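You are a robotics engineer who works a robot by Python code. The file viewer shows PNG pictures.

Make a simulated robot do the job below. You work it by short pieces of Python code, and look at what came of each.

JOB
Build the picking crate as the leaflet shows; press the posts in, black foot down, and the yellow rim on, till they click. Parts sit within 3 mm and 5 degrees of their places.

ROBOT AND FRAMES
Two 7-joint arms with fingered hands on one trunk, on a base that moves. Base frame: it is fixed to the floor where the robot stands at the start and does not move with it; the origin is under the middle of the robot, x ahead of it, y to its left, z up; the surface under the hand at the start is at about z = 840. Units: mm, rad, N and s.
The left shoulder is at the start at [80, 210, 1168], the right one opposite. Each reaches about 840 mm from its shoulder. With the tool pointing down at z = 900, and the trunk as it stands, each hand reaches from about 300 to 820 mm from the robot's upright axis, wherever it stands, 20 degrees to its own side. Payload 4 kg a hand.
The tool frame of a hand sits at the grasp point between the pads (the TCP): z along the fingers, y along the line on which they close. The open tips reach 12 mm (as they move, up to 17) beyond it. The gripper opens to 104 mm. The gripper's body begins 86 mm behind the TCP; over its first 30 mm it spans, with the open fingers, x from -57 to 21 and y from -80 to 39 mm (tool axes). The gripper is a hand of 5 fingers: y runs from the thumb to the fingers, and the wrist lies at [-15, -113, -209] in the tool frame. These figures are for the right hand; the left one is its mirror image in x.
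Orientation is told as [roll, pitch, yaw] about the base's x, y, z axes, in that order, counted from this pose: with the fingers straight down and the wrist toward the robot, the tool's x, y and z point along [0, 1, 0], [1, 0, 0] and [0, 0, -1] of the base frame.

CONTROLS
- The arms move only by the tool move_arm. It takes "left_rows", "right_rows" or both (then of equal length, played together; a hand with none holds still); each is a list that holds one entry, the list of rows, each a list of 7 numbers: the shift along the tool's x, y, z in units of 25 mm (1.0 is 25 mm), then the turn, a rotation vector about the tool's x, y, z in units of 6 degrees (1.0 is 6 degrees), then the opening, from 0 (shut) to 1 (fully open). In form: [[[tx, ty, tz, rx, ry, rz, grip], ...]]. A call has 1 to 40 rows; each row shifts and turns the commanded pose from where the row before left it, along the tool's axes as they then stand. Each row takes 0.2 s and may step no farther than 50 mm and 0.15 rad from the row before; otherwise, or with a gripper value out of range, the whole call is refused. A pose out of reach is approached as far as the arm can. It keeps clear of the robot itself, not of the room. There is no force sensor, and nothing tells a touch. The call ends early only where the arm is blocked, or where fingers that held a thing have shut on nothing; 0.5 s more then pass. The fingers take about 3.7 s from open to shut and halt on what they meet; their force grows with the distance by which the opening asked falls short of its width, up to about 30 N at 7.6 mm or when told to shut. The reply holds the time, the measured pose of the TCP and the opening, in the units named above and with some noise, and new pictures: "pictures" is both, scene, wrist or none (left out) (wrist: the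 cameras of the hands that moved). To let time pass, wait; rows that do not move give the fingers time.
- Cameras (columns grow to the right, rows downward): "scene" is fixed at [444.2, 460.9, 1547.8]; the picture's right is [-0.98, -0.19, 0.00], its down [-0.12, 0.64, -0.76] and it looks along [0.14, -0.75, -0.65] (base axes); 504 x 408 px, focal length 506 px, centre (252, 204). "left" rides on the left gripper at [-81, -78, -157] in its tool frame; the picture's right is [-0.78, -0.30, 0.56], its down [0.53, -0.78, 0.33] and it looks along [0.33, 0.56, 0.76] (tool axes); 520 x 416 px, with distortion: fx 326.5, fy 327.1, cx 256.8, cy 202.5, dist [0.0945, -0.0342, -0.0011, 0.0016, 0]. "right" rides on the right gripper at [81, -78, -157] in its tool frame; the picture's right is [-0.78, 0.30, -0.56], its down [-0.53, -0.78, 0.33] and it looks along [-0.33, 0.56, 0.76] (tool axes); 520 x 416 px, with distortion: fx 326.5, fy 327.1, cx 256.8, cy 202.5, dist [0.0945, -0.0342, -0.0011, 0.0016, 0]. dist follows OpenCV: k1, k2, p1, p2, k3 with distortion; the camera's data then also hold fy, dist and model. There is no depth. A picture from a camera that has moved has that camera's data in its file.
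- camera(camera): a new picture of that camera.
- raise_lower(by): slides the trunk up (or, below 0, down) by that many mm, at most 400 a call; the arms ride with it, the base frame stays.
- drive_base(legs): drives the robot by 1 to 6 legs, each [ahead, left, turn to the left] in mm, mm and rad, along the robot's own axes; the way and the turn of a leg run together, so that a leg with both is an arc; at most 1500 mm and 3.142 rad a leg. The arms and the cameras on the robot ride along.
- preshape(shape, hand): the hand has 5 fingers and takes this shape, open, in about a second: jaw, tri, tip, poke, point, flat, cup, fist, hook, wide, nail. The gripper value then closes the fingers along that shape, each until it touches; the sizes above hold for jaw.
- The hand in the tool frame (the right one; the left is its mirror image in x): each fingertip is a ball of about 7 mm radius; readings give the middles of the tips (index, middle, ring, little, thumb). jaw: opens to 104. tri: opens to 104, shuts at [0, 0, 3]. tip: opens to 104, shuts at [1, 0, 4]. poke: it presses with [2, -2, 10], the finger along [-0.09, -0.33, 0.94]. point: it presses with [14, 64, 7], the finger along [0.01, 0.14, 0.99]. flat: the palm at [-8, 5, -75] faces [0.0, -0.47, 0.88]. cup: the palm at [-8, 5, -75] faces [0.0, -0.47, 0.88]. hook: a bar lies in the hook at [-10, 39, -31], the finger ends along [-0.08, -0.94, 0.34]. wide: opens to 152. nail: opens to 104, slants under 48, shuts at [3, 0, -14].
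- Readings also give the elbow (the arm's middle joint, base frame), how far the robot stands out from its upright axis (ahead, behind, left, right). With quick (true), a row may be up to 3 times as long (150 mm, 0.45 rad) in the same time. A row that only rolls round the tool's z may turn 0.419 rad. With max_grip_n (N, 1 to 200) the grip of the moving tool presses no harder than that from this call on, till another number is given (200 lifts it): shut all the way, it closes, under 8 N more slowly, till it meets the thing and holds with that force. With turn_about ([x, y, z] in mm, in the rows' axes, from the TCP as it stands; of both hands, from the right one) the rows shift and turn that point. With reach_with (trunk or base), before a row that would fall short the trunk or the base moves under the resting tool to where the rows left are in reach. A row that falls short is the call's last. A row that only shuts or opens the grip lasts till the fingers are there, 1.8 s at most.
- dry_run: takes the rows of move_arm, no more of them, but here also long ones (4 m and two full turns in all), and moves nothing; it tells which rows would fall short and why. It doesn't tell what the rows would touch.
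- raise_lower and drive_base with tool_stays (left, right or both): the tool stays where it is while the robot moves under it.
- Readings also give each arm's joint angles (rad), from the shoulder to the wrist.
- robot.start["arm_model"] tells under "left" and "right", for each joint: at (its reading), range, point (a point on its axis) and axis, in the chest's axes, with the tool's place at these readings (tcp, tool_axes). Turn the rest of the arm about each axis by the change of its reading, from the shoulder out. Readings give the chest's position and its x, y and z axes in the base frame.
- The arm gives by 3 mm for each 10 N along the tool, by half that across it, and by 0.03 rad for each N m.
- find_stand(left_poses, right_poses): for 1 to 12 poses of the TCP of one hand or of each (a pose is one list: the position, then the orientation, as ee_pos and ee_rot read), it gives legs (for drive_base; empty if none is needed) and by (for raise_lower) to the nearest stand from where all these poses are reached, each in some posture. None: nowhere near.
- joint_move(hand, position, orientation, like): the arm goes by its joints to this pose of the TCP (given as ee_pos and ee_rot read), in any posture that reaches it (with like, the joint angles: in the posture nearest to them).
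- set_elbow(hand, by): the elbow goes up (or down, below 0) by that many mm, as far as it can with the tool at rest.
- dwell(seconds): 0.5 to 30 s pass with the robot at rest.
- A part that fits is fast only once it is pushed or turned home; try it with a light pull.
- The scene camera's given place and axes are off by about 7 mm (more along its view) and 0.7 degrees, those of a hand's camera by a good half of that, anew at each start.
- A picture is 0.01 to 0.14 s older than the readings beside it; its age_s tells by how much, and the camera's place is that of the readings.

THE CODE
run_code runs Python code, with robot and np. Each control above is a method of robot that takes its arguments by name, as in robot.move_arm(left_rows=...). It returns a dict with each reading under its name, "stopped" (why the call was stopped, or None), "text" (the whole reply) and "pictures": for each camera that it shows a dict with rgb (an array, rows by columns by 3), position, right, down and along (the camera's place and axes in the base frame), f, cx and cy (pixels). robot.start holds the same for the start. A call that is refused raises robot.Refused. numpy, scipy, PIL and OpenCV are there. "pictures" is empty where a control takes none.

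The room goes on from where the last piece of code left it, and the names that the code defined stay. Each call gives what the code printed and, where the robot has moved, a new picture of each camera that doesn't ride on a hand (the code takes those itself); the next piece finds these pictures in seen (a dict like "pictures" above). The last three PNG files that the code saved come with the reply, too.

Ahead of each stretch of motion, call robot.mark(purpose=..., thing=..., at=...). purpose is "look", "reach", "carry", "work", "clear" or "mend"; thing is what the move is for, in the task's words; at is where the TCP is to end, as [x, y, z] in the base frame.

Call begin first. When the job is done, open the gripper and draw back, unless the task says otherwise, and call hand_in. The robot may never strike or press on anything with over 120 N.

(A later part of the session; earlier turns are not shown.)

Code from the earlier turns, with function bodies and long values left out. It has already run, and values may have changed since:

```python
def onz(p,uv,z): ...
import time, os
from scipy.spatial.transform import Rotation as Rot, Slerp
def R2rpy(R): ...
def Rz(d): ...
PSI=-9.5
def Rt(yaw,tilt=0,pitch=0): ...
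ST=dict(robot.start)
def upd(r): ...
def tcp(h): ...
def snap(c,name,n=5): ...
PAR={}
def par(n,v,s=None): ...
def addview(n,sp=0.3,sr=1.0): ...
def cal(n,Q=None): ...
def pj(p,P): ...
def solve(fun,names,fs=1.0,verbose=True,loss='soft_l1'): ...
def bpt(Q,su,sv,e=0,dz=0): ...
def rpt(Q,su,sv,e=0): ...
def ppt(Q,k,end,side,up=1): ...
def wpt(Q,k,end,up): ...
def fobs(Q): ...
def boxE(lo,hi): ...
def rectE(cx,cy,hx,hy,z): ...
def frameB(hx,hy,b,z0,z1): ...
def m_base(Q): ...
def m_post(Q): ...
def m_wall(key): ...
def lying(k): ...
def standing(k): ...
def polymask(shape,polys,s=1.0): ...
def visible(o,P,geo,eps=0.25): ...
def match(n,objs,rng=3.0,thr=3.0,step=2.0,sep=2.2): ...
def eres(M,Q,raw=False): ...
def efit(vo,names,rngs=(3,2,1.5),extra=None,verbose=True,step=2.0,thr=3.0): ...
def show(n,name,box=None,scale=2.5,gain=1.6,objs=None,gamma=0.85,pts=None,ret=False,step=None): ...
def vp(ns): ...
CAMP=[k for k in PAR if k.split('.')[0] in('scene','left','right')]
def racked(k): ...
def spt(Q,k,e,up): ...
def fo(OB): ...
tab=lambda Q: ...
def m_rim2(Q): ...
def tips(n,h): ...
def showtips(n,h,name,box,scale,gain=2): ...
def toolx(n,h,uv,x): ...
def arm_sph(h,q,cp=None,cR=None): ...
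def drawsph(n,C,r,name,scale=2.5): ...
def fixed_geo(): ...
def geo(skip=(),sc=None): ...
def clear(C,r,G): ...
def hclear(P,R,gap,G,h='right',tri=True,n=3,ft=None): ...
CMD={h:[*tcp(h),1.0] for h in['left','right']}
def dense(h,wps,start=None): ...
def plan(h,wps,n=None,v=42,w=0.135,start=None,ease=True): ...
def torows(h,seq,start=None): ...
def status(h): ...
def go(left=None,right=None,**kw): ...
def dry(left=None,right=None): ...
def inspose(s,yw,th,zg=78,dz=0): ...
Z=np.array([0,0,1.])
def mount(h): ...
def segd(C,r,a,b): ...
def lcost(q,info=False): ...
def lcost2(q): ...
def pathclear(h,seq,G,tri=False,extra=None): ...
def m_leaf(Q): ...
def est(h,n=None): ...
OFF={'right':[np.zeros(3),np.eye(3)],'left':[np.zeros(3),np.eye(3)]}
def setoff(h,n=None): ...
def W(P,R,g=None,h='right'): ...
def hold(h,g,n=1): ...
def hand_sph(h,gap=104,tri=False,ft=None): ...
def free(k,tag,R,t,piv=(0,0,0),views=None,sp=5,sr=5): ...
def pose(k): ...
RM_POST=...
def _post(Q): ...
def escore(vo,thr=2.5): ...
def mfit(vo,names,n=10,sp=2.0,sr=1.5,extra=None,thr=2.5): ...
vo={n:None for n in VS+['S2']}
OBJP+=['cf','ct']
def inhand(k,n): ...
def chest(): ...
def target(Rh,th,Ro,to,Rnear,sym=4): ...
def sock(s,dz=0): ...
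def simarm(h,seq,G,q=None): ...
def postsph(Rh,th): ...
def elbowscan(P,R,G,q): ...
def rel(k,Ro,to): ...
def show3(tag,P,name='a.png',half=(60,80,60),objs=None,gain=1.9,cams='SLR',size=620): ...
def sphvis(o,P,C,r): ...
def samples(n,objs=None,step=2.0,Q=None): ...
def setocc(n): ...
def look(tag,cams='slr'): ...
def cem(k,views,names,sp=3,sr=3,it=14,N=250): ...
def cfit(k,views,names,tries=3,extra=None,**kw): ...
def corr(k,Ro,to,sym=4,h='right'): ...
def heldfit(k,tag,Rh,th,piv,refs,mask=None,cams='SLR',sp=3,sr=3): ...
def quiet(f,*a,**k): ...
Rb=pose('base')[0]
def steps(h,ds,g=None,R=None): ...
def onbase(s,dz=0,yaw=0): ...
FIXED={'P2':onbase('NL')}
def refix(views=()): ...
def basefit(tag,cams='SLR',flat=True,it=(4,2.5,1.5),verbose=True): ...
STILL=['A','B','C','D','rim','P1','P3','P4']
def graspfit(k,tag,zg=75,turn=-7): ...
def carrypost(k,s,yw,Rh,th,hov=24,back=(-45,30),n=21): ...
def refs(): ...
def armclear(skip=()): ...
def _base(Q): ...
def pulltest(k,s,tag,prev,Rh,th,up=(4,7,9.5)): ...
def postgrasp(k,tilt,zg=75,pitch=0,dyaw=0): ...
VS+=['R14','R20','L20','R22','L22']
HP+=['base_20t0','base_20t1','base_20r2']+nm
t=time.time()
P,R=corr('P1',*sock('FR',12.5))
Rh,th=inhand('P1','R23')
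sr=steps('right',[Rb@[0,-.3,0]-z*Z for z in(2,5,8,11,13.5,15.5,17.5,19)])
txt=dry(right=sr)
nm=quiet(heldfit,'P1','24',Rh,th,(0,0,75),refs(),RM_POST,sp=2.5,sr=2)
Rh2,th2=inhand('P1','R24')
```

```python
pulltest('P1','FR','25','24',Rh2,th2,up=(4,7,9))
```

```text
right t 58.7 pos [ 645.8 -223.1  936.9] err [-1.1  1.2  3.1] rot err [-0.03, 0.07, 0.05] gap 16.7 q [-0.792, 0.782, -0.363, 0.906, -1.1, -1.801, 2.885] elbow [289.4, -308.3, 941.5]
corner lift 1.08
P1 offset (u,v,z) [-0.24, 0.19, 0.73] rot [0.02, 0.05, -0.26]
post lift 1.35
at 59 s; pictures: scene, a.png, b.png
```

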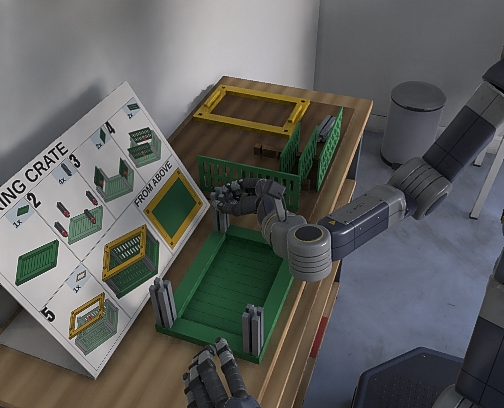

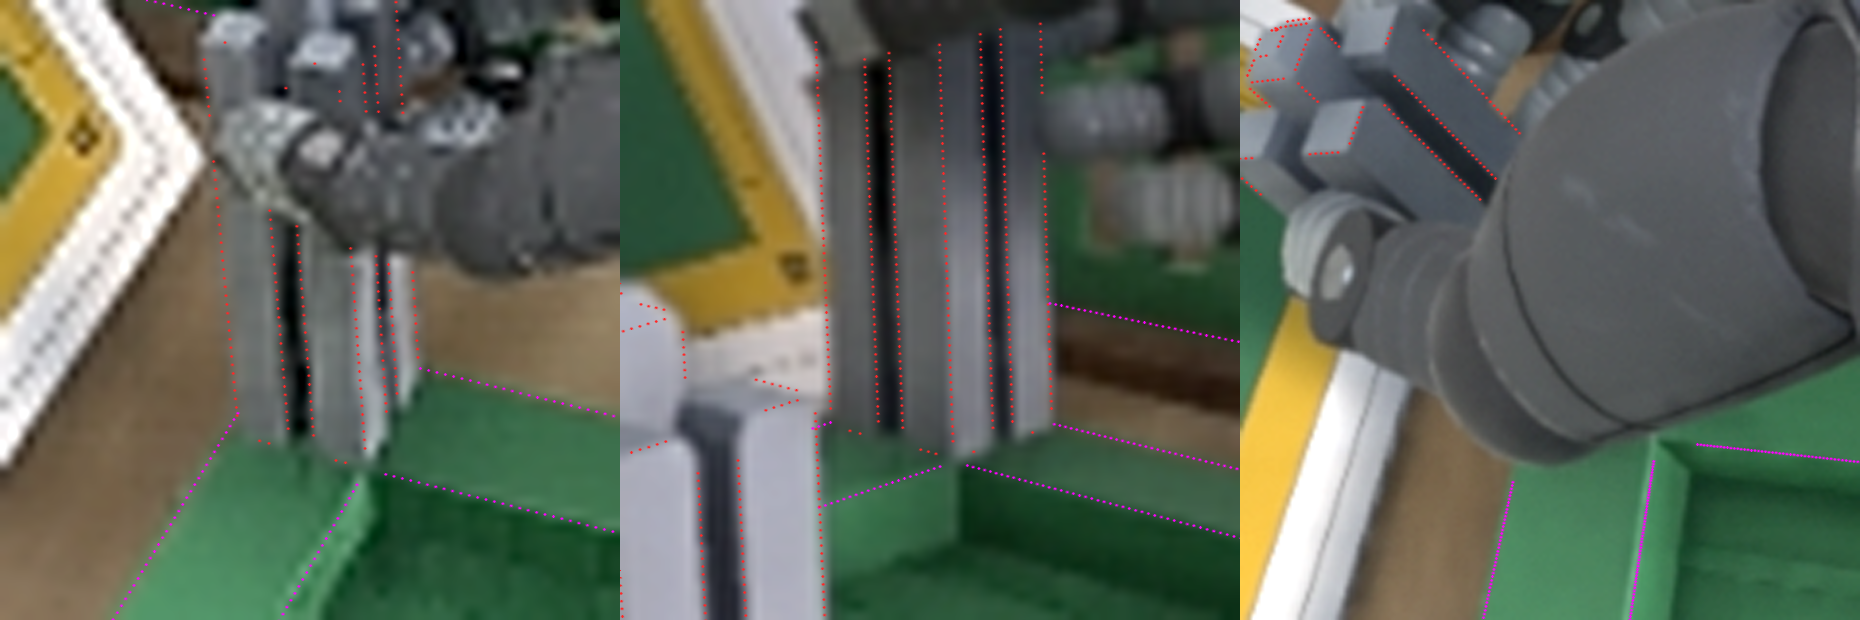

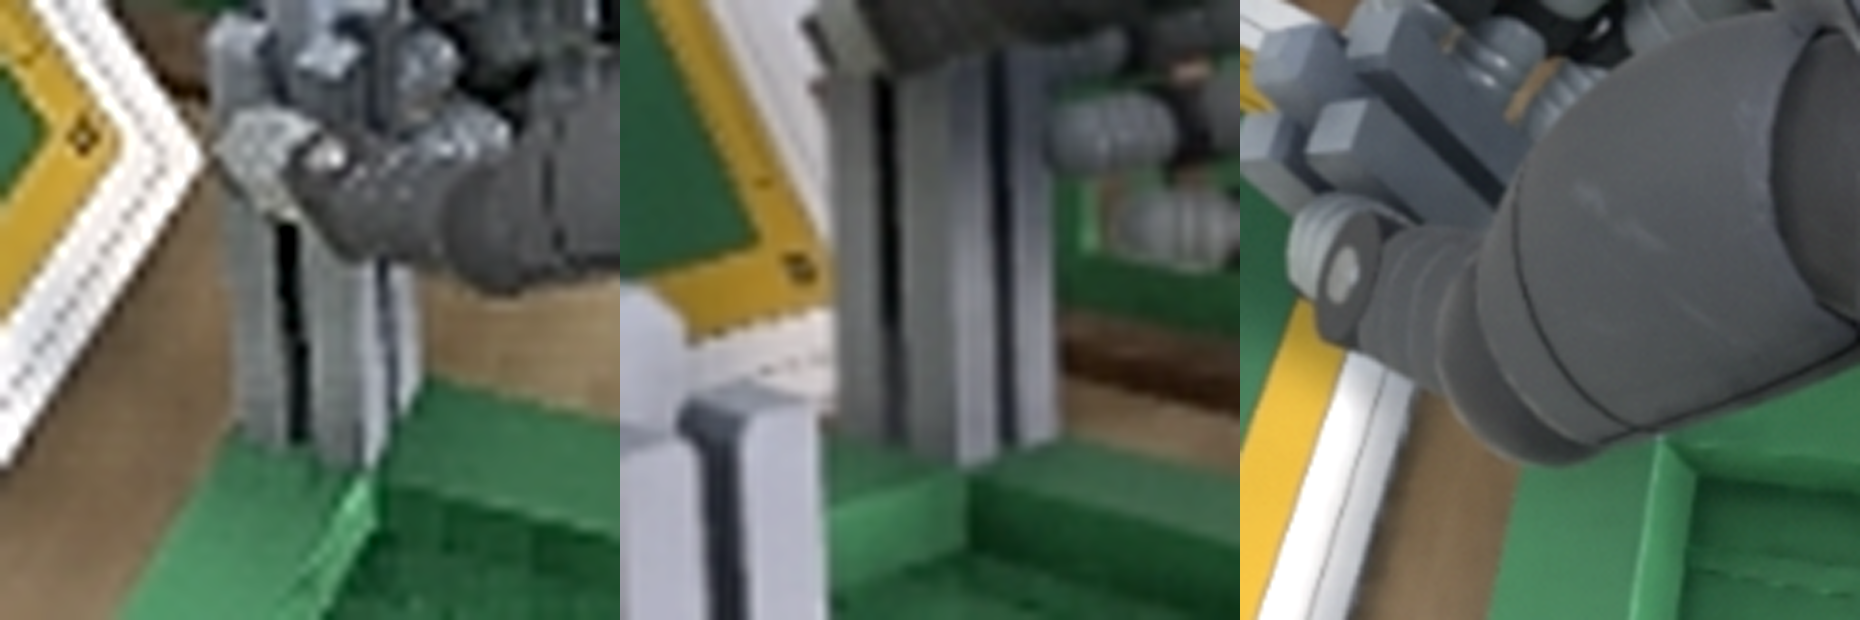

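```python
Rh2,th2=inhand('P1','R25');pulltest('P1','FR','26','24',Rh2,th2,up=(2.2,))
```

```text
right t 59.2 pos [ 645.3 -222.4  936.6] err [-1.6  1.9  0.6] rot err [-0.03, 0.07, 0.05] gap 16.7 q [-0.792, 0.78, -0.365, 0.915, -1.101, -1.805, 2.878] elbow [290.0, -307.5, 939.8]
corner lift 3.25
P1 offset (u,v,z) [0.14, -0.27, 0.43] rot [-0.2, -0.07, -0.26]
post lift 1.88
at 59 s; pictures: scene, a.png, b.png
```

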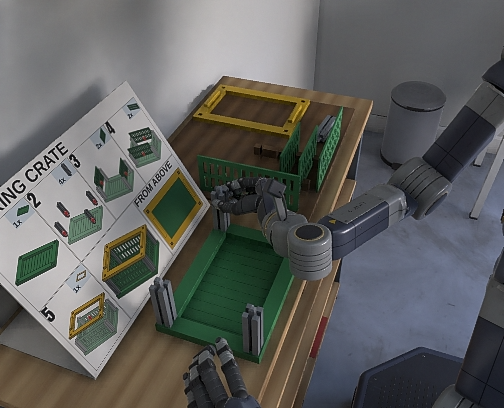

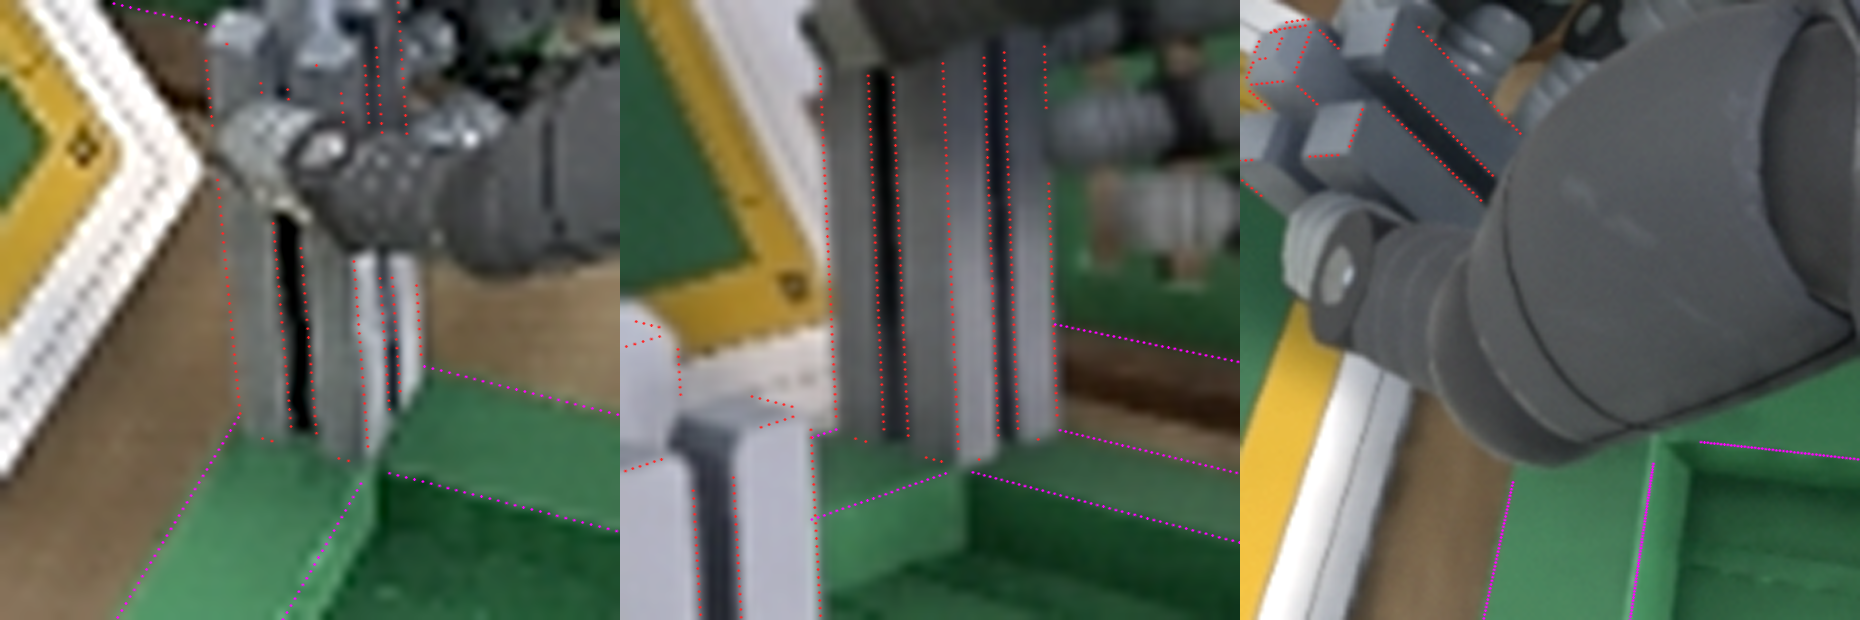

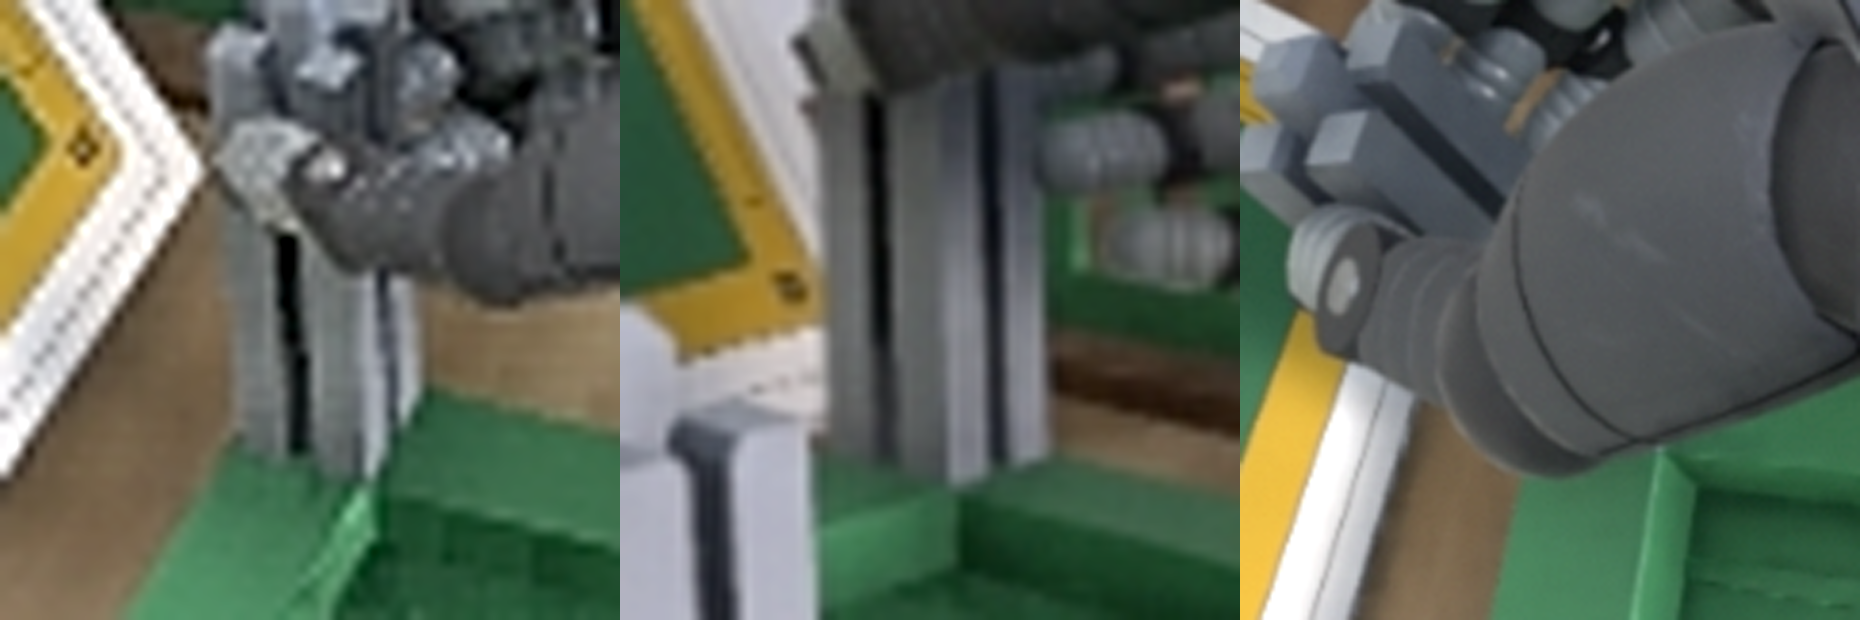

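```python
FIXED['P1']=onbase('FR');refix()
G=geo(('P4','table','board'))
for zg in(40,47,55,65,75):
  for tl in(0,8,15):
    for pt in(0,8,14):
        P,R=postgrasp('P4',tl,zg,pt);P=P+(pt*0.2)*Z
        Rp,tp=pose('P4');Rh_,th_=R.T@Rp,(tp-P)@R;Pi,Ri=target(Rh_,th_,*sock('NR'),Rt(PSI-90,75))
        c=hclear(P,R,33,G,tri=False,n=2)
        if c[0][1][0]>=3: print(zg,tl,pt,c,hclear(P,R,33,{'b':geo()['board']},tri=False),'ins',np.degrees(R2rpy(Ri)),hclear(Pi,Ri,44,geo(('P4',)),tri=False,n=2))
```

```text
at 59 s; pictures: none, as the robot has not moved
```

```python
for zg in(20,28,35,42,50,75):
  for tl in(-15,-8,0,10):
    o=[]
    for pt in(0,10,20,30):
        P,R=postgrasp('P4',tl,zg,pt);P=P+(pt*0.2)*Z
        o.append(hclear(P,R,32,G,tri=False,n=2))
    print(zg,tl,[(c[0][0],c[0][1]) for c in o])
```

```text
20 -15 [('B', (26, 69)), ('B', (26, 69)), ('B', (27, 69)), ('rim', (25, 18))]
20 -8 [('B', (24, 62)), ('B', (25, 62)), ('B', (26, 66)), ('rim', (25, 18))]
20 0 [('B', (15, 60)), ('B', (17, 62)), ('B', (21, 62)), ('rim', (24, 18))]
20 10 [('B', (1, 59)), ('B', (7, 61)), ('B', (12, 62)), ('B', (20, 62))]
28 -15 [('B', (18, 68)), ('B', (19, 69)), ('B', (20, 69)), ('B', (21, 69))]
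28 -8 [('B', (16, 62)), ('B', (17, 62)), ('B', (19, 66)), ('B', (21, 69))]
28 0 [('B', (7, 60)), ('B', (9, 62)), ('B', (14, 62)), ('B', (19, 66))]
28 10 [('B', (-6, 60)), ('B', (0, 62)), ('B', (6, 62)), ('B', (16, 65))]
35 -15 [('B', (12, 68)), ('B', (13, 68)), ('B', (14, 69)), ('B', (15, 69))]
35 -8 [('B', (9, 62)), ('B', (10, 62)), ('B', (13, 66)), ('B', (15, 69))]
35 0 [('B', (0, 60)), ('B', (2, 62)), ('B', (8, 62)), ('B', (14, 66))]
35 10 [('B', (-11, 60)), ('B', (-7, 62)), ('B', (3, 62)), ('B', (11, 66))]
42 -15 [('B', (5, 66)), ('B', (6, 66)), ('B', (9, 68)), ('B', (10, 69))]
42 -8 [('B', (2, 61)), ('B', (3, 62)), ('B', (7, 66)), ('B', (10, 69))]
42 0 [('B', (-7, 60)), ('B', (-4, 62)), ('B', (4, 62)), ('B', (10, 66))]
42 10 [('B', (-13, 61)), ('B', (-8, 62)), ('B', (2, 65)), ('B', (8, 66))]
50 -15 [('B', (-3, 66)), ('B', (-1, 66)), ('B', (3, 66)), ('B', (7, 69))]
50 -8 [('B', (-6, 61)), ('B', (-4, 62)), ('B', (2, 66)), ('B', (7, 69))]
50 0 [('B', (-13, 61)), ('B', (-8, 62)), ('B', (2, 66)), ('B', (7, 69))]
50 10 [('B', (-13, 61)), ('B', (-7, 62)), ('B', (2, 66)), ('B', (7, 68))]
75 -15 [('B', (-13, 61)), ('B', (-7, 62)), ('B', (4, 62)), ('B', (10, 66))]
75 -8 [('B', (-13, 61)), ('B', (-6, 62)), ('B', (4, 66)), ('B', (10, 66))]
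75 0 [('B', (-12, 62)), ('B', (-5, 62)), ('B', (5, 66)), ('B', (10, 69))]
75 10 [('B', (-12, 62)), ('B', (-4, 62)), ('B', (5, 66)), ('B', (10, 69))]
at 59 s; pictures: none, as the robot has not moved
```

```python
print('board corner',onz(cal('R1'),(211,320),PAR['zb'])@Rz(-9.4),onz(cal('R1'),(250,225),PAR['zb'])@Rz(-9.4))
P1g,R1g=postgrasp('P4',-5,27,0);Rp,tp=pose('P4');ax=Rp[:,2];print(P1g,hclear(P1g,R1g,38,G,tri=False))
for sh in(55,65,75):
  for rot in(0,10,20):
    for tl in(12,18):
        c=tp+ax*27-ax*sh;Rn=Rz(rot)@Rp;tn=c-Rn[:,2]*27
        R2=Rt(PAR['P4a']-90+rot,-tl);P2_=tn+Rn[:,2]*75-R2@[0,0,3.5]
        print(sh,rot,tl,(tn@Rz(-9.4)).round(),hclear(P2_,R2,38,G,tri=False))
```

```text
board corner [ 527.3 -655.9  848.4] [ 657.9 -660.   848.4]
[ 476.1 -621.4  864. ] [('B', (14, 61)), ('rim', (40, 23)), ('C', (101, 3))]
55 0 12 [ 561. -616.  861.] [('B', (-1, 59)), ('rim', (39, 22)), ('C', (66, 3))]
55 0 18 [ 561. -616.  861.] [('B', (-8, 60)), ('rim', (39, 22)), ('C', (55, 3))]
55 10 12 [ 566. -617.  861.] [('B', (1, 59)), ('rim', (49, 22)), ('C', (90, 3))]
55 10 18 [ 566. -617.  861.] [('B', (-8, 59)), ('rim', (48, 22)), ('C', (82, 3))]
55 20 12 [ 571. -616.  861.] [('B', (2, 13)), ('rim', (55, 45)), ('C', (94, 14))]
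55 20 18 [ 571. -616.  861.] [('B', (-6, 13)), ('rim', (56, 46)), ('C', (86, 14))]
65 0 12 [ 560. -626.  861.] [('B', (7, 59)), ('rim', (41, 22)), ('C', (69, 3))]
65 0 18 [ 560. -626.  861.] [('B', (-1, 59)), ('rim', (40, 22)), ('C', (57, 3))]
65 10 12 [ 565. -626.  861.] [('B', (11, 59)), ('rim', (50, 22)), ('C', (94, 3))]
65 10 18 [ 565. -626.  861.] [('B', (2, 59)), ('rim', (50, 22)), ('C', (84, 3))]
65 20 12 [ 569. -626.  861.] [('B', (10, 13)), ('rim', (56, 45)), ('C', (104, 14))]
65 20 18 [ 569. -626.  861.] [('B', (0, 13)), ('rim', (57, 46)), ('C', (96, 14))]
75 0 12 [ 559. -636.  861.] [('B', (17, 59)), ('rim', (42, 22)), ('C', (73, 3))]
75 0 18 [ 559. -636.  861.] [('B', (8, 59)), ('rim', (41, 22)), ('C', (60, 3))]
75 10 12 [ 564. -636.  861.] [('B', (20, 13)), ('rim', (51, 22)), ('C', (98, 3))]
75 10 18 [ 564. -636.  861.] [('B', (11, 13)), ('rim', (51, 22)), ('C', (88, 3))]
75 20 12 [ 568. -636.  861.] [('B', (18, 13)), ('rim', (57, 45)), ('C', (114, 14))]
75 20 18 [ 568. -636.  861.] [('B', (9, 13)), ('rim', (58, 46)), ('C', (106, 14))]
at 59 s; pictures: none, as the robot has not moved
```

```python
Pa,Ra=CMD['right'][0]-3.5*Z+OFF['right'][0],CMD['right'][1];st_=[CMD['right'][0]-3.5*Z,CMD['right'][1],46/104]
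wr=[W(Pa+Rb@[-25,0,58],Ra),W((590,-370,1070),Rt(-50,40)),W((500,-590,1030),Rt(-20,8),42),W(P1g+95*Z+[0,-5,0],R1g,38),W(P1g+45*Z,R1g,38)]
sr=plan('right',wr,20,start=st_);txt=dry(right=sr+[W(P1g,R1g,0)]);print(len(sr),txt,pathclear('right',sr,geo()),simarm('right',sr,geo()));assert txt.strip()=='every row is in reach'
robot.mark(purpose='clear',thing='post',at=st_[0].tolist())
go(right=steps('right',[-3.5*Z])+steps('right',[-3.5*Z],46))
robot.mark(purpose='reach',thing='post',at=(P1g+45*Z).tolist())
go(right=sr);look('27');basefit('27');print(pose('base')[1]);setoff('right','R27')
show('R27','a.png',scale=2);show('L27','b.png',scale=2)
```

```text
21 every row is in reach [('P1', (7, 0, 69)), ('B', (17, 20, 65)), ('P4', (24, 20, 69)), ('board', (45, 20, 36)), ('table', (53, 20, 36))] ((62, 'B', 17, 6), array([-0.4,  1. ,  1.3,  1.9, -0.4, -1.7, -1. ]), array([ 357.7, -346.9,  990.7]))
right t 60.7 pos [ 645.8 -221.9  935. ] err [-1.1  2.4  2.5] rot err [-0.11, -0.03, 0.05] gap 45.7 q [-0.794, 0.78, -0.365, 0.902, -1.1, -1.801, 2.889] elbow [286.4, -309.8, 942.4]
right t 65.5 pos [ 475.7 -620.6  906.6] err [-2.4  2.5  0.9] rot err [0.3, -0.07, 0.14] gap 38.4 q [-0.351, 0.871, 1.244, 1.913, -0.304, -1.777, -0.927] elbow [342.3, -359.7, 969.9]
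base_27t0=0.3±0.1 base_27t1=-0.4±0.1 base_27r2=0.1±0.0
S27:base n=333 0.16 | S27:rim n=292 0.14 | S27:P1 n=60 0.14 | S27:P2 n=67 0.14 | S27:P3 n=91 0.10 | S27:P4 n=12 0.29 | S27:A n=46 0.16 | S27:B n=34 0.10 | S27:C n=27 0.19 | S27:D n=21 0.28 | L27:base n=559 0.15 | L27:P1 n=140 0.12 | L27:P2 n=353 0.11 | L27:P3 n=171 0.14 | L27:A n=51 0.10 | L27:D n=3 0.20 | R27:rim n=455 0.18 | R27:P4 n=354 0.10 | R27:B n=340 0.11 | R27:C n=14 0.75 | R27:D n=127 0.19
[594.1 -95.8 857.3]
off [-2.2  2.4  1.5] [0.3, 0.0, 0.17]
at 66 s; pictures: scene, a.png, b.png
```

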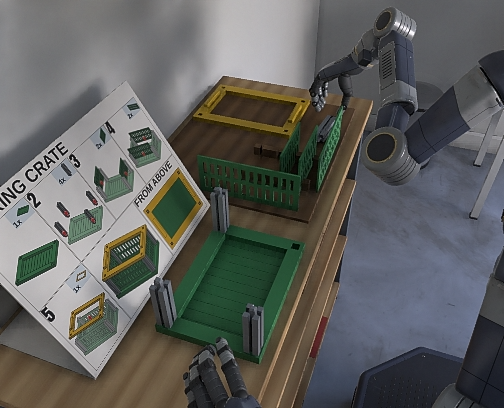

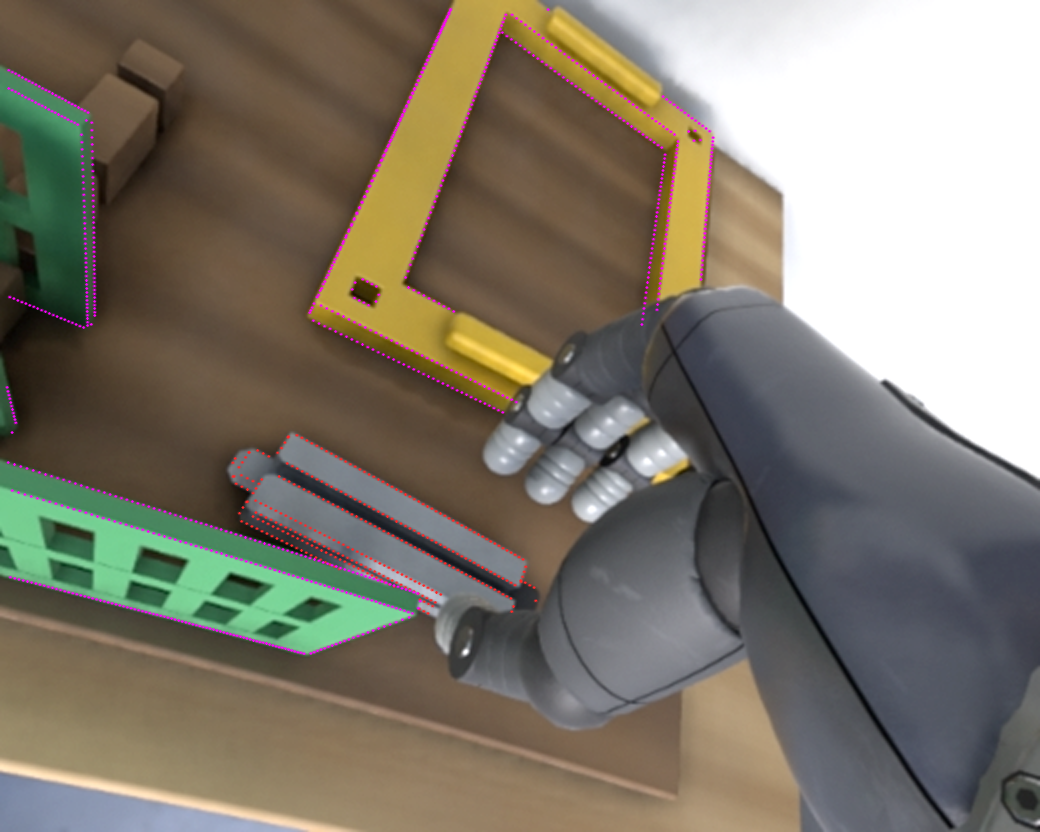

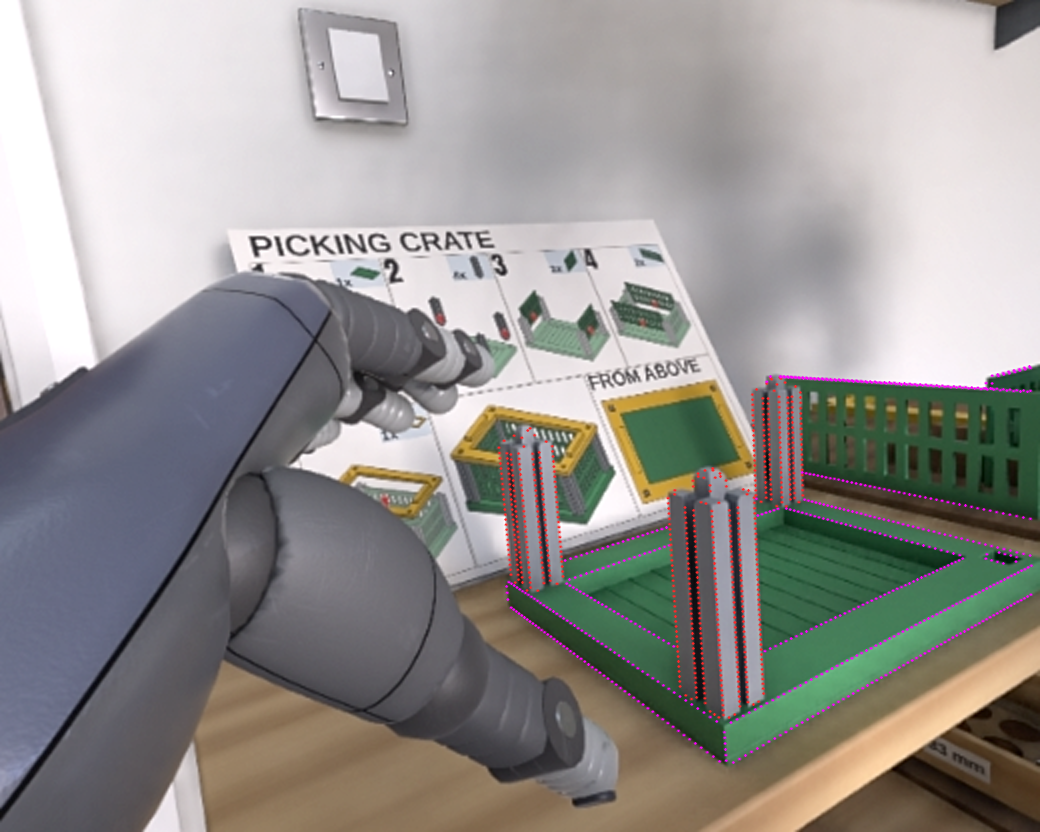

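```python
s1=plan('right',[W(P1g+0.5*Z,R1g,36)],v=20);s1+=[(s1[-1][0],s1[-1][1],0.0)]
Pd=P1g-ax*75;Rd=Rz(10)@R1g
s2=plan('right',[W(P1g-ax*30+2.5*Z,R1g,0),W(Pd+0.5*Z,Rd,0)],v=25,start=s1[-1]);s2+=[(s2[-1][0],s2[-1][1],42/104)]
txt=dry(right=s1+s2);print(txt,pathclear('right',s1+s2,G),simarm('right',s1+s2,geo()));assert txt.strip()=='every row is in reach'
robot.mark(purpose='reach',thing='post',at=P1g.tolist())
go(right=s1,max_grip_n=9);print(ST['right_fingertips'])
assert 12<ST['right_finger_gap']<26
robot.mark(purpose='carry',thing='post',at=Pd.tolist())
go(right=s2)
look('28');STILL.remove('P4');efit({'R28':STILL},vp(['R28']),(4,2.5,1.5));setoff('right','R28')
Rn=Rz(8)@Rp;c=tp+ax*27-ax*75
nm=free('P4','28',Rn,c-Rn[:,2]*27,(0,0,45));nm=[nm[0],nm[1],nm[5]];cfit('P4',['R28','S28'],nm,sp=3,sr=5)
show('R28','a.png',scale=2)
```

```text
every row is in reach [('B', (15, 1, 61)), ('rim', (38, 2, 23)), ('C', (99, 2, 3)), ('D', (118, 1, 14)), ('rack', (138, 3, 25))] ((56, 'B', 8, 6), array([-0. ,  0.9,  1.3,  1.6, -0.3, -1.8, -1.3]), array([ 362. , -426.9,  985.6]))
right t 68.7 pos [ 475.5 -621.7  864.9] err [-2.9  2.1  1.8] rot err [0.17, 0.04, -0.17] gap 19.1 q [-0.419, 0.785, 1.354, 1.874, -0.223, -1.656, -0.93] elbow [322.3, -348.3, 953.7]
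[[5.9, 16.3, 4.6], [-11.5, 15.2, 4.1], [-27.3, 12.9, -0.7], [-43.7, 11.8, -11.3], [1.7, -18.1, 3.2]]
right t 70.9 pos [ 455.5 -693.   863.7] err [-1.7  2.8  0.6] rot err [0.12, 0.08, -0.2] gap 40.6 q [-0.024, 0.855, 1.23, 1.656, -0.171, -1.805, -1.22] elbow [348.2, -431.4, 966.5]

R28:rim n=577 0.21 | R28:B n=163 0.19
off [-2.   2.6  0.6] [0.13, 0.07, -0.15]
cem [83, 83, 83]
P4_28t0=0.6±0.0 P4_28t1=0.3±0.1 P4_28r2=-3.5±0.1
R28:P4 n=517 0.12 | S28:P4 n=11 0.15
at 71 s; pictures: scene, a.png
```

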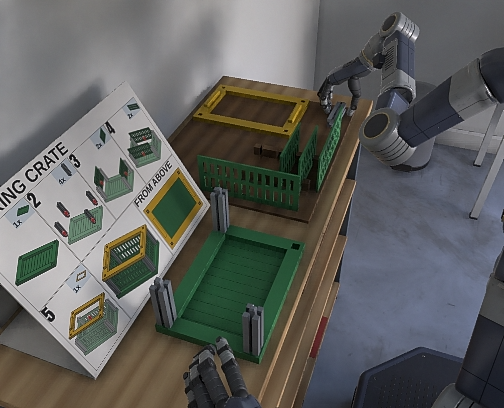

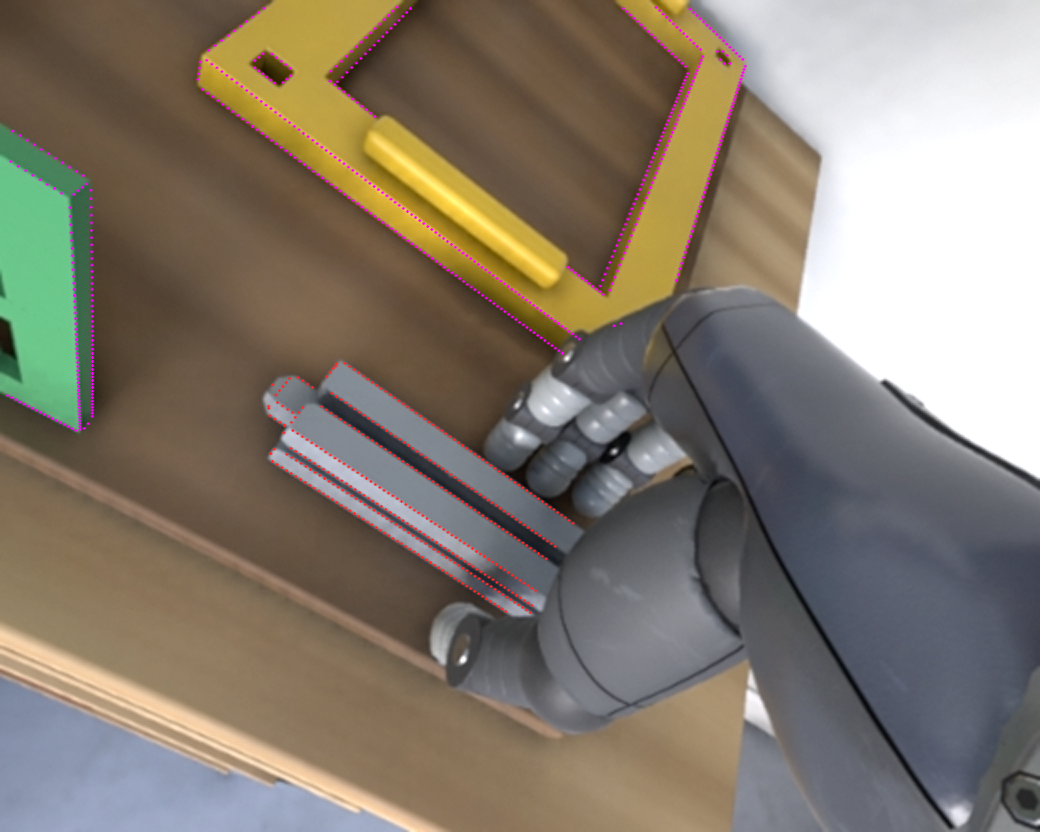

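```python
Rp,tp=pose('P4');ax=Rp[:,2];R=Rt(np.degrees(np.arctan2(ax[1],ax[0]))-90,-14);P=tp+ax*75-R@[0,0,3.5]
Pa,Ra=est('right','R28')
s1=plan('right',[W((Pa+P)/2+2*Z,Rot.from_matrix([Ra,R]).mean().as_matrix(),42),W(P,R,40)],v=22,w=0.12);s1+=[(s1[-1][0],s1[-1][1],0.0)]
print(pathclear('right',s1,G),simarm('right',s1,geo()),pathclear('right',s1[:-1],{k:geo()[k] for k in['P4','board']}))
Rh,th=R.T@Rp,(tp-P)@R
def wayNR(P,R,Rh,th,start=None):
    Pi,Ri=target(Rh,th,*sock('NR'),Rt(PSI-90,75))
    wr=[W(P+[5,-10,90],R),W((520,-590,1040),Rt(-18,10)),W((560,-400,1085),Rt(-45,50)),W(Pi+[10,-20,105],Rz(10)@Ri),W(Pi+24*Z,Ri)]
    return plan('right',wr,22,start=start),Pi,Ri
s2,Pi,Ri=wayNR(P,R,Rh,th,s1[-1]);print(len(s2),dry(right=s1+s2+[W(Pi-6*Z,Ri,0)]))
print(pathclear('right',s2[1:-2],geo(('P4',)),extra=postsph(Rh,th)),simarm('right',s1+s2+[W(Pi-6*Z,Ri,0)],geo()))
```

```text
[('B', (17, 4, 59)), ('rim', (43, 3, 22)), ('C', (79, 4, 3)), ('D', (112, 4, 3)), ('rack', (127, 4, 3))] ((68, 'B', 0, 6), array([-0.5,  0.7,  1.3,  1.9, -0.3, -1.5, -1. ]), array([ 286.3, -334. ,  928.7])) [('board', (3, 3, 25)), ('P4', (5, 0, 69))]
22 right hand would fall short: row 22 (row 22: the arm would meet the robot's body; short by 20.0 mm and 0.07 rad; another posture of the arm reaches the last pose; with reach_with the robot looks for a place from which the rows are in reach)
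[('A', (40, 14, 70)), ('B', (43, 0, 77)), ('base', (48, 18, 70)), ('C', (55, 12, 70)), ('D', (55, 12, 70))] ((67, 'B', 8, 6), array([-1.7,  1.6,  2.4,  1.3, -0.4,  1.2,  0.6]), array([ 115.9, -116.3, 1180.3]))
at 71 s; pictures: scene
```

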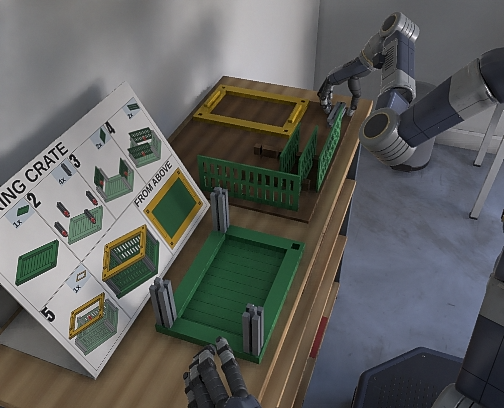

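```python
robot.mark(purpose='reach',thing='post',at=P.tolist())
go(right=s1,max_grip_n=12);print(ST['right_fingertips'])
look('29');Rh,th=graspfit('P4','29',turn=-3);show('R29','a.png',scale=2);setoff('right','R29')
P,R=est('right','R29');Pi,Ri=target(Rh,th,*sock('NR'),Rt(PSI-90,75));print(np.degrees(R2rpy(Ri)))
cand=[]
for mids in [[((540,-600,1040),Rt(-15,15)),((640,-420,1080),Rt(-30,55))],
             [((520,-610,1040),Rt(-5,25)),((600,-430,1080),Rt(-15,65))],
             [((560,-590,1040),Rt(0,20)),((650,-400,1075),Rt(-20,62))],
             [((500,-600,1050),Rt(-5,35)),((540,-400,1075),Rt(-20,70))]]:
    wr=[W(P+[5,-12,90],R)]+[W(*m) for m in mids]+[W(Pi+[25,-25,95],Rz(15)@Ri),W(Pi+24*Z,Ri)]
    s2=plan('right',wr,22);txt=dry(right=s2+[W(Pi-6*Z,Ri,0)]);cand.append(s2)
    print(len(s2),txt,pathclear('right',s2[1:-2],geo(('P4',)),extra=postsph(Rh,th))[:3],simarm('right',s2+[W(Pi-6*Z,Ri,0)],geo()))
```

```text
right t 74.0 pos [ 464.9 -645.   864.9] err [-1.8  2.4  1.6] rot err [-0.05, -0.07, 0.05] gap 17.8 q [-0.536, 0.627, 1.283, 1.946, -0.262, -1.482, -0.998] elbow [277.5, -339.6, 921.3]
[[6.1, 16.6, 3.6], [-10.9, 16.0, 4.2], [-27.2, 14.6, 0.5], [-43.3, 11.8, -13.4], [1.7, -17.2, 3.1]]

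R29:rim n=469 0.20 | R29:B n=326 0.11
cem [23, 24, 23]
P4_29t0=0.3±0.3 P4_29t1=1.5±0.6 P4_29t2=1.1±0.7 P4_29r0=0.8±0.6 P4_29r1=-0.2±0.4 P4_29r2=-1.8±0.5
R29:P4 n=72 0.15 | S29:P4 n=8 0.39
[[0.26, 0.08, 0.96], [-0.0, -1.0, 0.09], [0.97, -0.02, -0.26]] [ 1.1 -0.5  2.8]
off [-1.5  2.8  1.2] [-0.0, -0.09, 0.08]
[ 75.1  -5.  -99.1]
23 every row is in reach [('A', (33, 15, 70)), ('B', (44, 0, 77)), ('base', (45, 19, 70))] ((67, 'B', 2, 6), array([-1.7,  1.5,  2.4,  1.2, -0.4,  1.2,  0.6]), array([ 115.8, -115.5, 1170. ]))
26 every row is in reach [('A', (33, 17, 70)), ('B', (43, 0, 77)), ('base', (45, 22, 70))] ((64, 'B', 3, 6), array([-1.6,  1.6,  2.5,  1.2,  2.5, -1.3, -2.5]), array([ 145. , -117.3, 1193.2]))
25 every row is in reach [('A', (33, 16, 70)), ('B', (43, 0, 77)), ('base', (46, 21, 70))] ((65, 'B', 2, 6), array([-1.6,  1.6,  2.5,  1.2,  2.5, -1.3, -2.5]), array([ 144.8, -117.3, 1193. ]))
26 every row is in reach [('A', (32, 17, 70)), ('B', (43, 0, 77)), ('C', (44, 14, 70))] ((65, 'B', 3, 6), array([-1.6,  1.6,  2.5,  1.2,  2.5, -1.3, -2.5]), array([ 145.7, -117.4, 1193.6]))
at 74 s; pictures: scene, a.png
```

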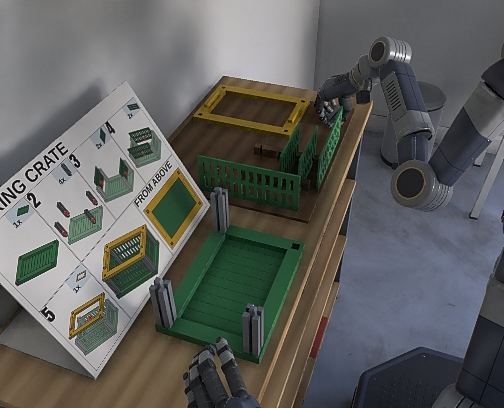

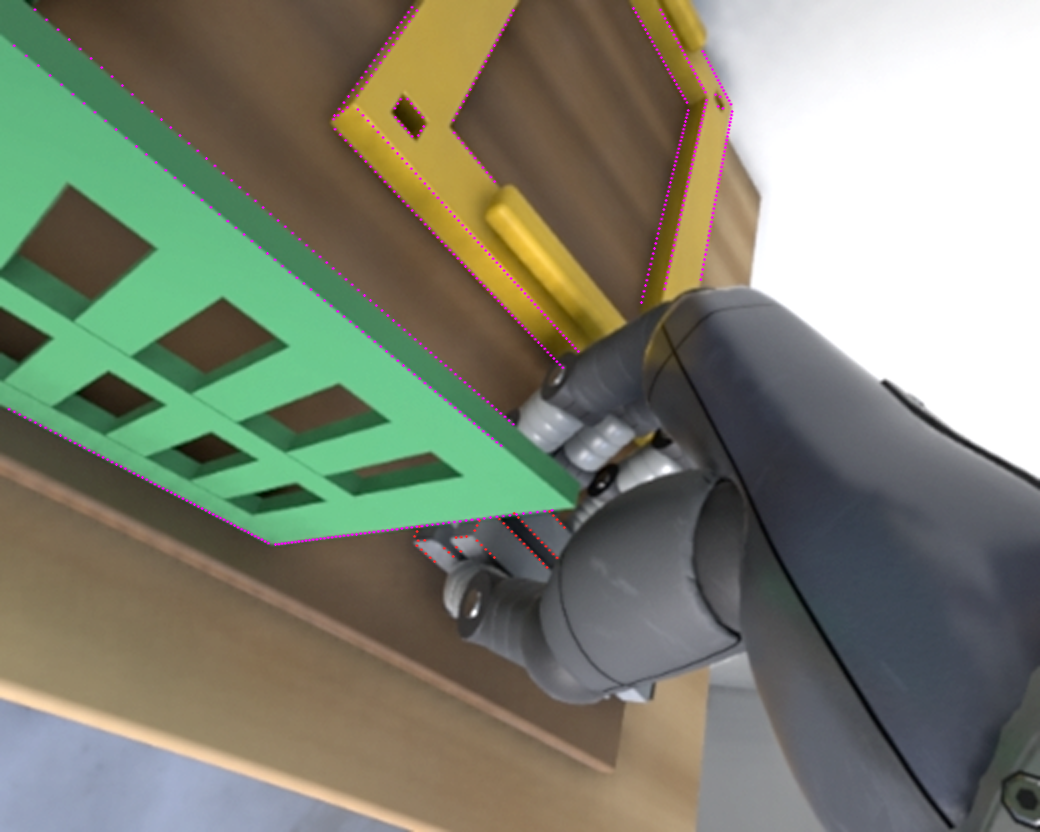

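```python
robot.mark(purpose='carry',thing='post',at=(Pi+24*Z).tolist())
go(right=cand[0]);print(ST['right_fingertips'])
look('30');nm=heldfit('P4','30',Rh,th,(0,0,75),refs(),RM_POST,sp=2,sr=4);rel('P4',*sock('NR'));Rh,th=inhand('P4','R30');setoff('right','R30');print(armclear())
show3('30',sock('NR',55)[1],half=(75,85,80))
```

```text
right t 80.6 pos [ 498.2 -198.7  956.8] err [-2.4  1.8  2. ] rot err [-0.02, -0.38, -0.11] gap 17.5 q [-1.201, 0.501, -0.093, 1.314, -1.466, -1.984, 2.719] elbow [189.0, -311.8, 894.2]
[[6.1, 16.1, 3.9], [-10.9, 16.0, 4.2], [-27.9, 15.0, 0.6], [-43.3, 11.8, -13.4], [-0.2, -18.0, 2.2]]

L30:base n=543 0.14 | L30:P1 n=132 0.11 | L30:P2 n=350 0.10 | L30:P3 n=173 0.13 | L30:A n=40 0.13

R30:base n=320 0.37 | R30:rim n=244 0.21 | R30:P1 n=206 0.15 | R30:A n=88 0.21 | R30:B n=163 0.12 | R30:C n=65 0.27 | R30:D n=18 0.27
cem [83, 83, 83]
P4_30t0=1.1±0.1 P4_30t1=0.3±0.2 P4_30t2=-1.7±0.1 P4_30r0=-1.0±0.3 P4_30r1=1.8±0.1 P4_30r2=0.4±0.4
S30:P4 n=43 0.13 | L30:P4 n=182 0.10 | R30:P4 n=92 0.21
P4 offset (u,v,z) [-1.15, -1.63, 23.48] rot [-1.31, 1.42, 0.25]
off [-1.9  2.5  2.3] [-0.06, -0.32, -0.08]
[('table', (171, 17)), ('P4', (173, 16)), ('P2', (175, 17))]
at 81 s; pictures: scene, a.png
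```

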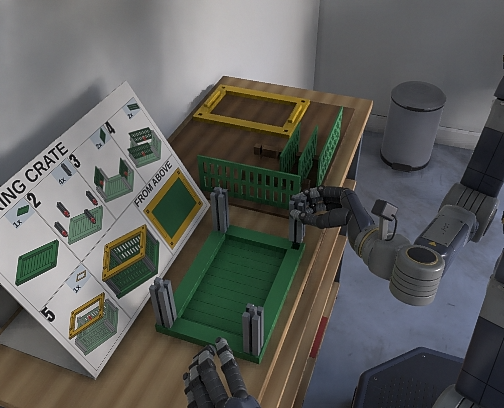

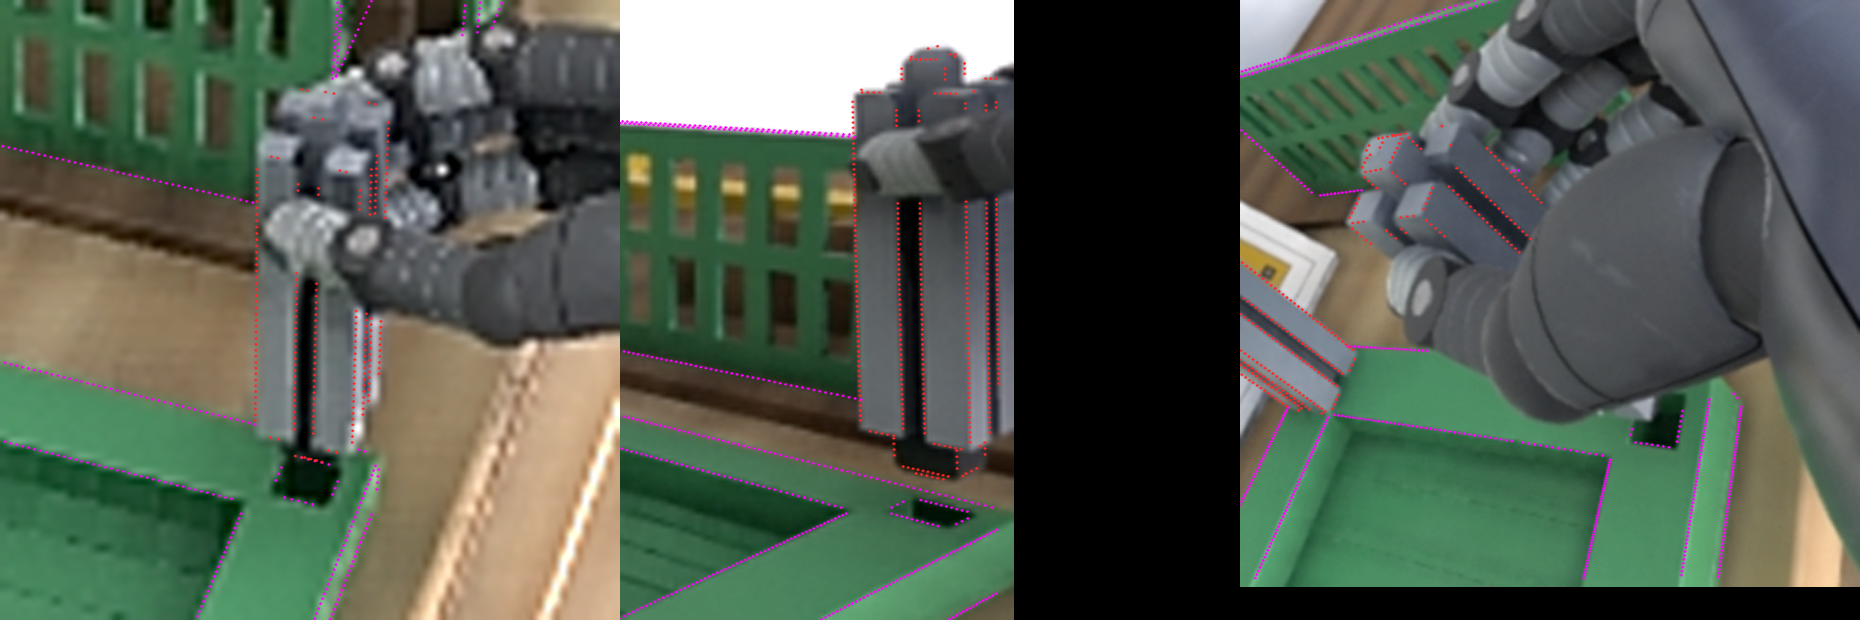

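```python
P,R=corr('P4',*sock('NR',12.5));sr=plan('right',[(P,R,None)],3);txt=dry(right=sr+[(P-20*Z,R,0)]);print(txt);assert txt.strip()=='every row is in reach'
robot.mark(purpose='carry',thing='post',at=P.tolist())
go(right=sr);print(ST['right_fingertips'])
look('31');nm=quiet(heldfit,'P4','31',Rh,th,(0,0,75),refs(),RM_POST,sp=1.5,sr=2);rel('P4',*sock('NR'));Rh,th=inhand('P4','R31')
show3('31',sock('NR',25)[1],half=(50,50,50))
```

```text
every row is in reach
right t 81.7 pos [ 498.3 -199.1  946. ] err [-1.5  1.3  2.3] rot err [-0.02, 0.35, 0.25] gap 17.5 q [-1.279, 0.482, 0.021, 1.299, -1.497, -1.944, 2.779] elbow [174.0, -307.2, 892.7]
[[6.1, 16.1, 3.9], [-10.9, 16.0, 4.2], [-27.9, 15.0, 0.6], [-43.3, 11.8, -13.4], [-0.2, -18.0, 2.2]]
P4 offset (u,v,z) [-1.19, -0.81, 12.23] rot [-0.03, 0.66, -0.42]
at 82 s; pictures: scene, a.png
```

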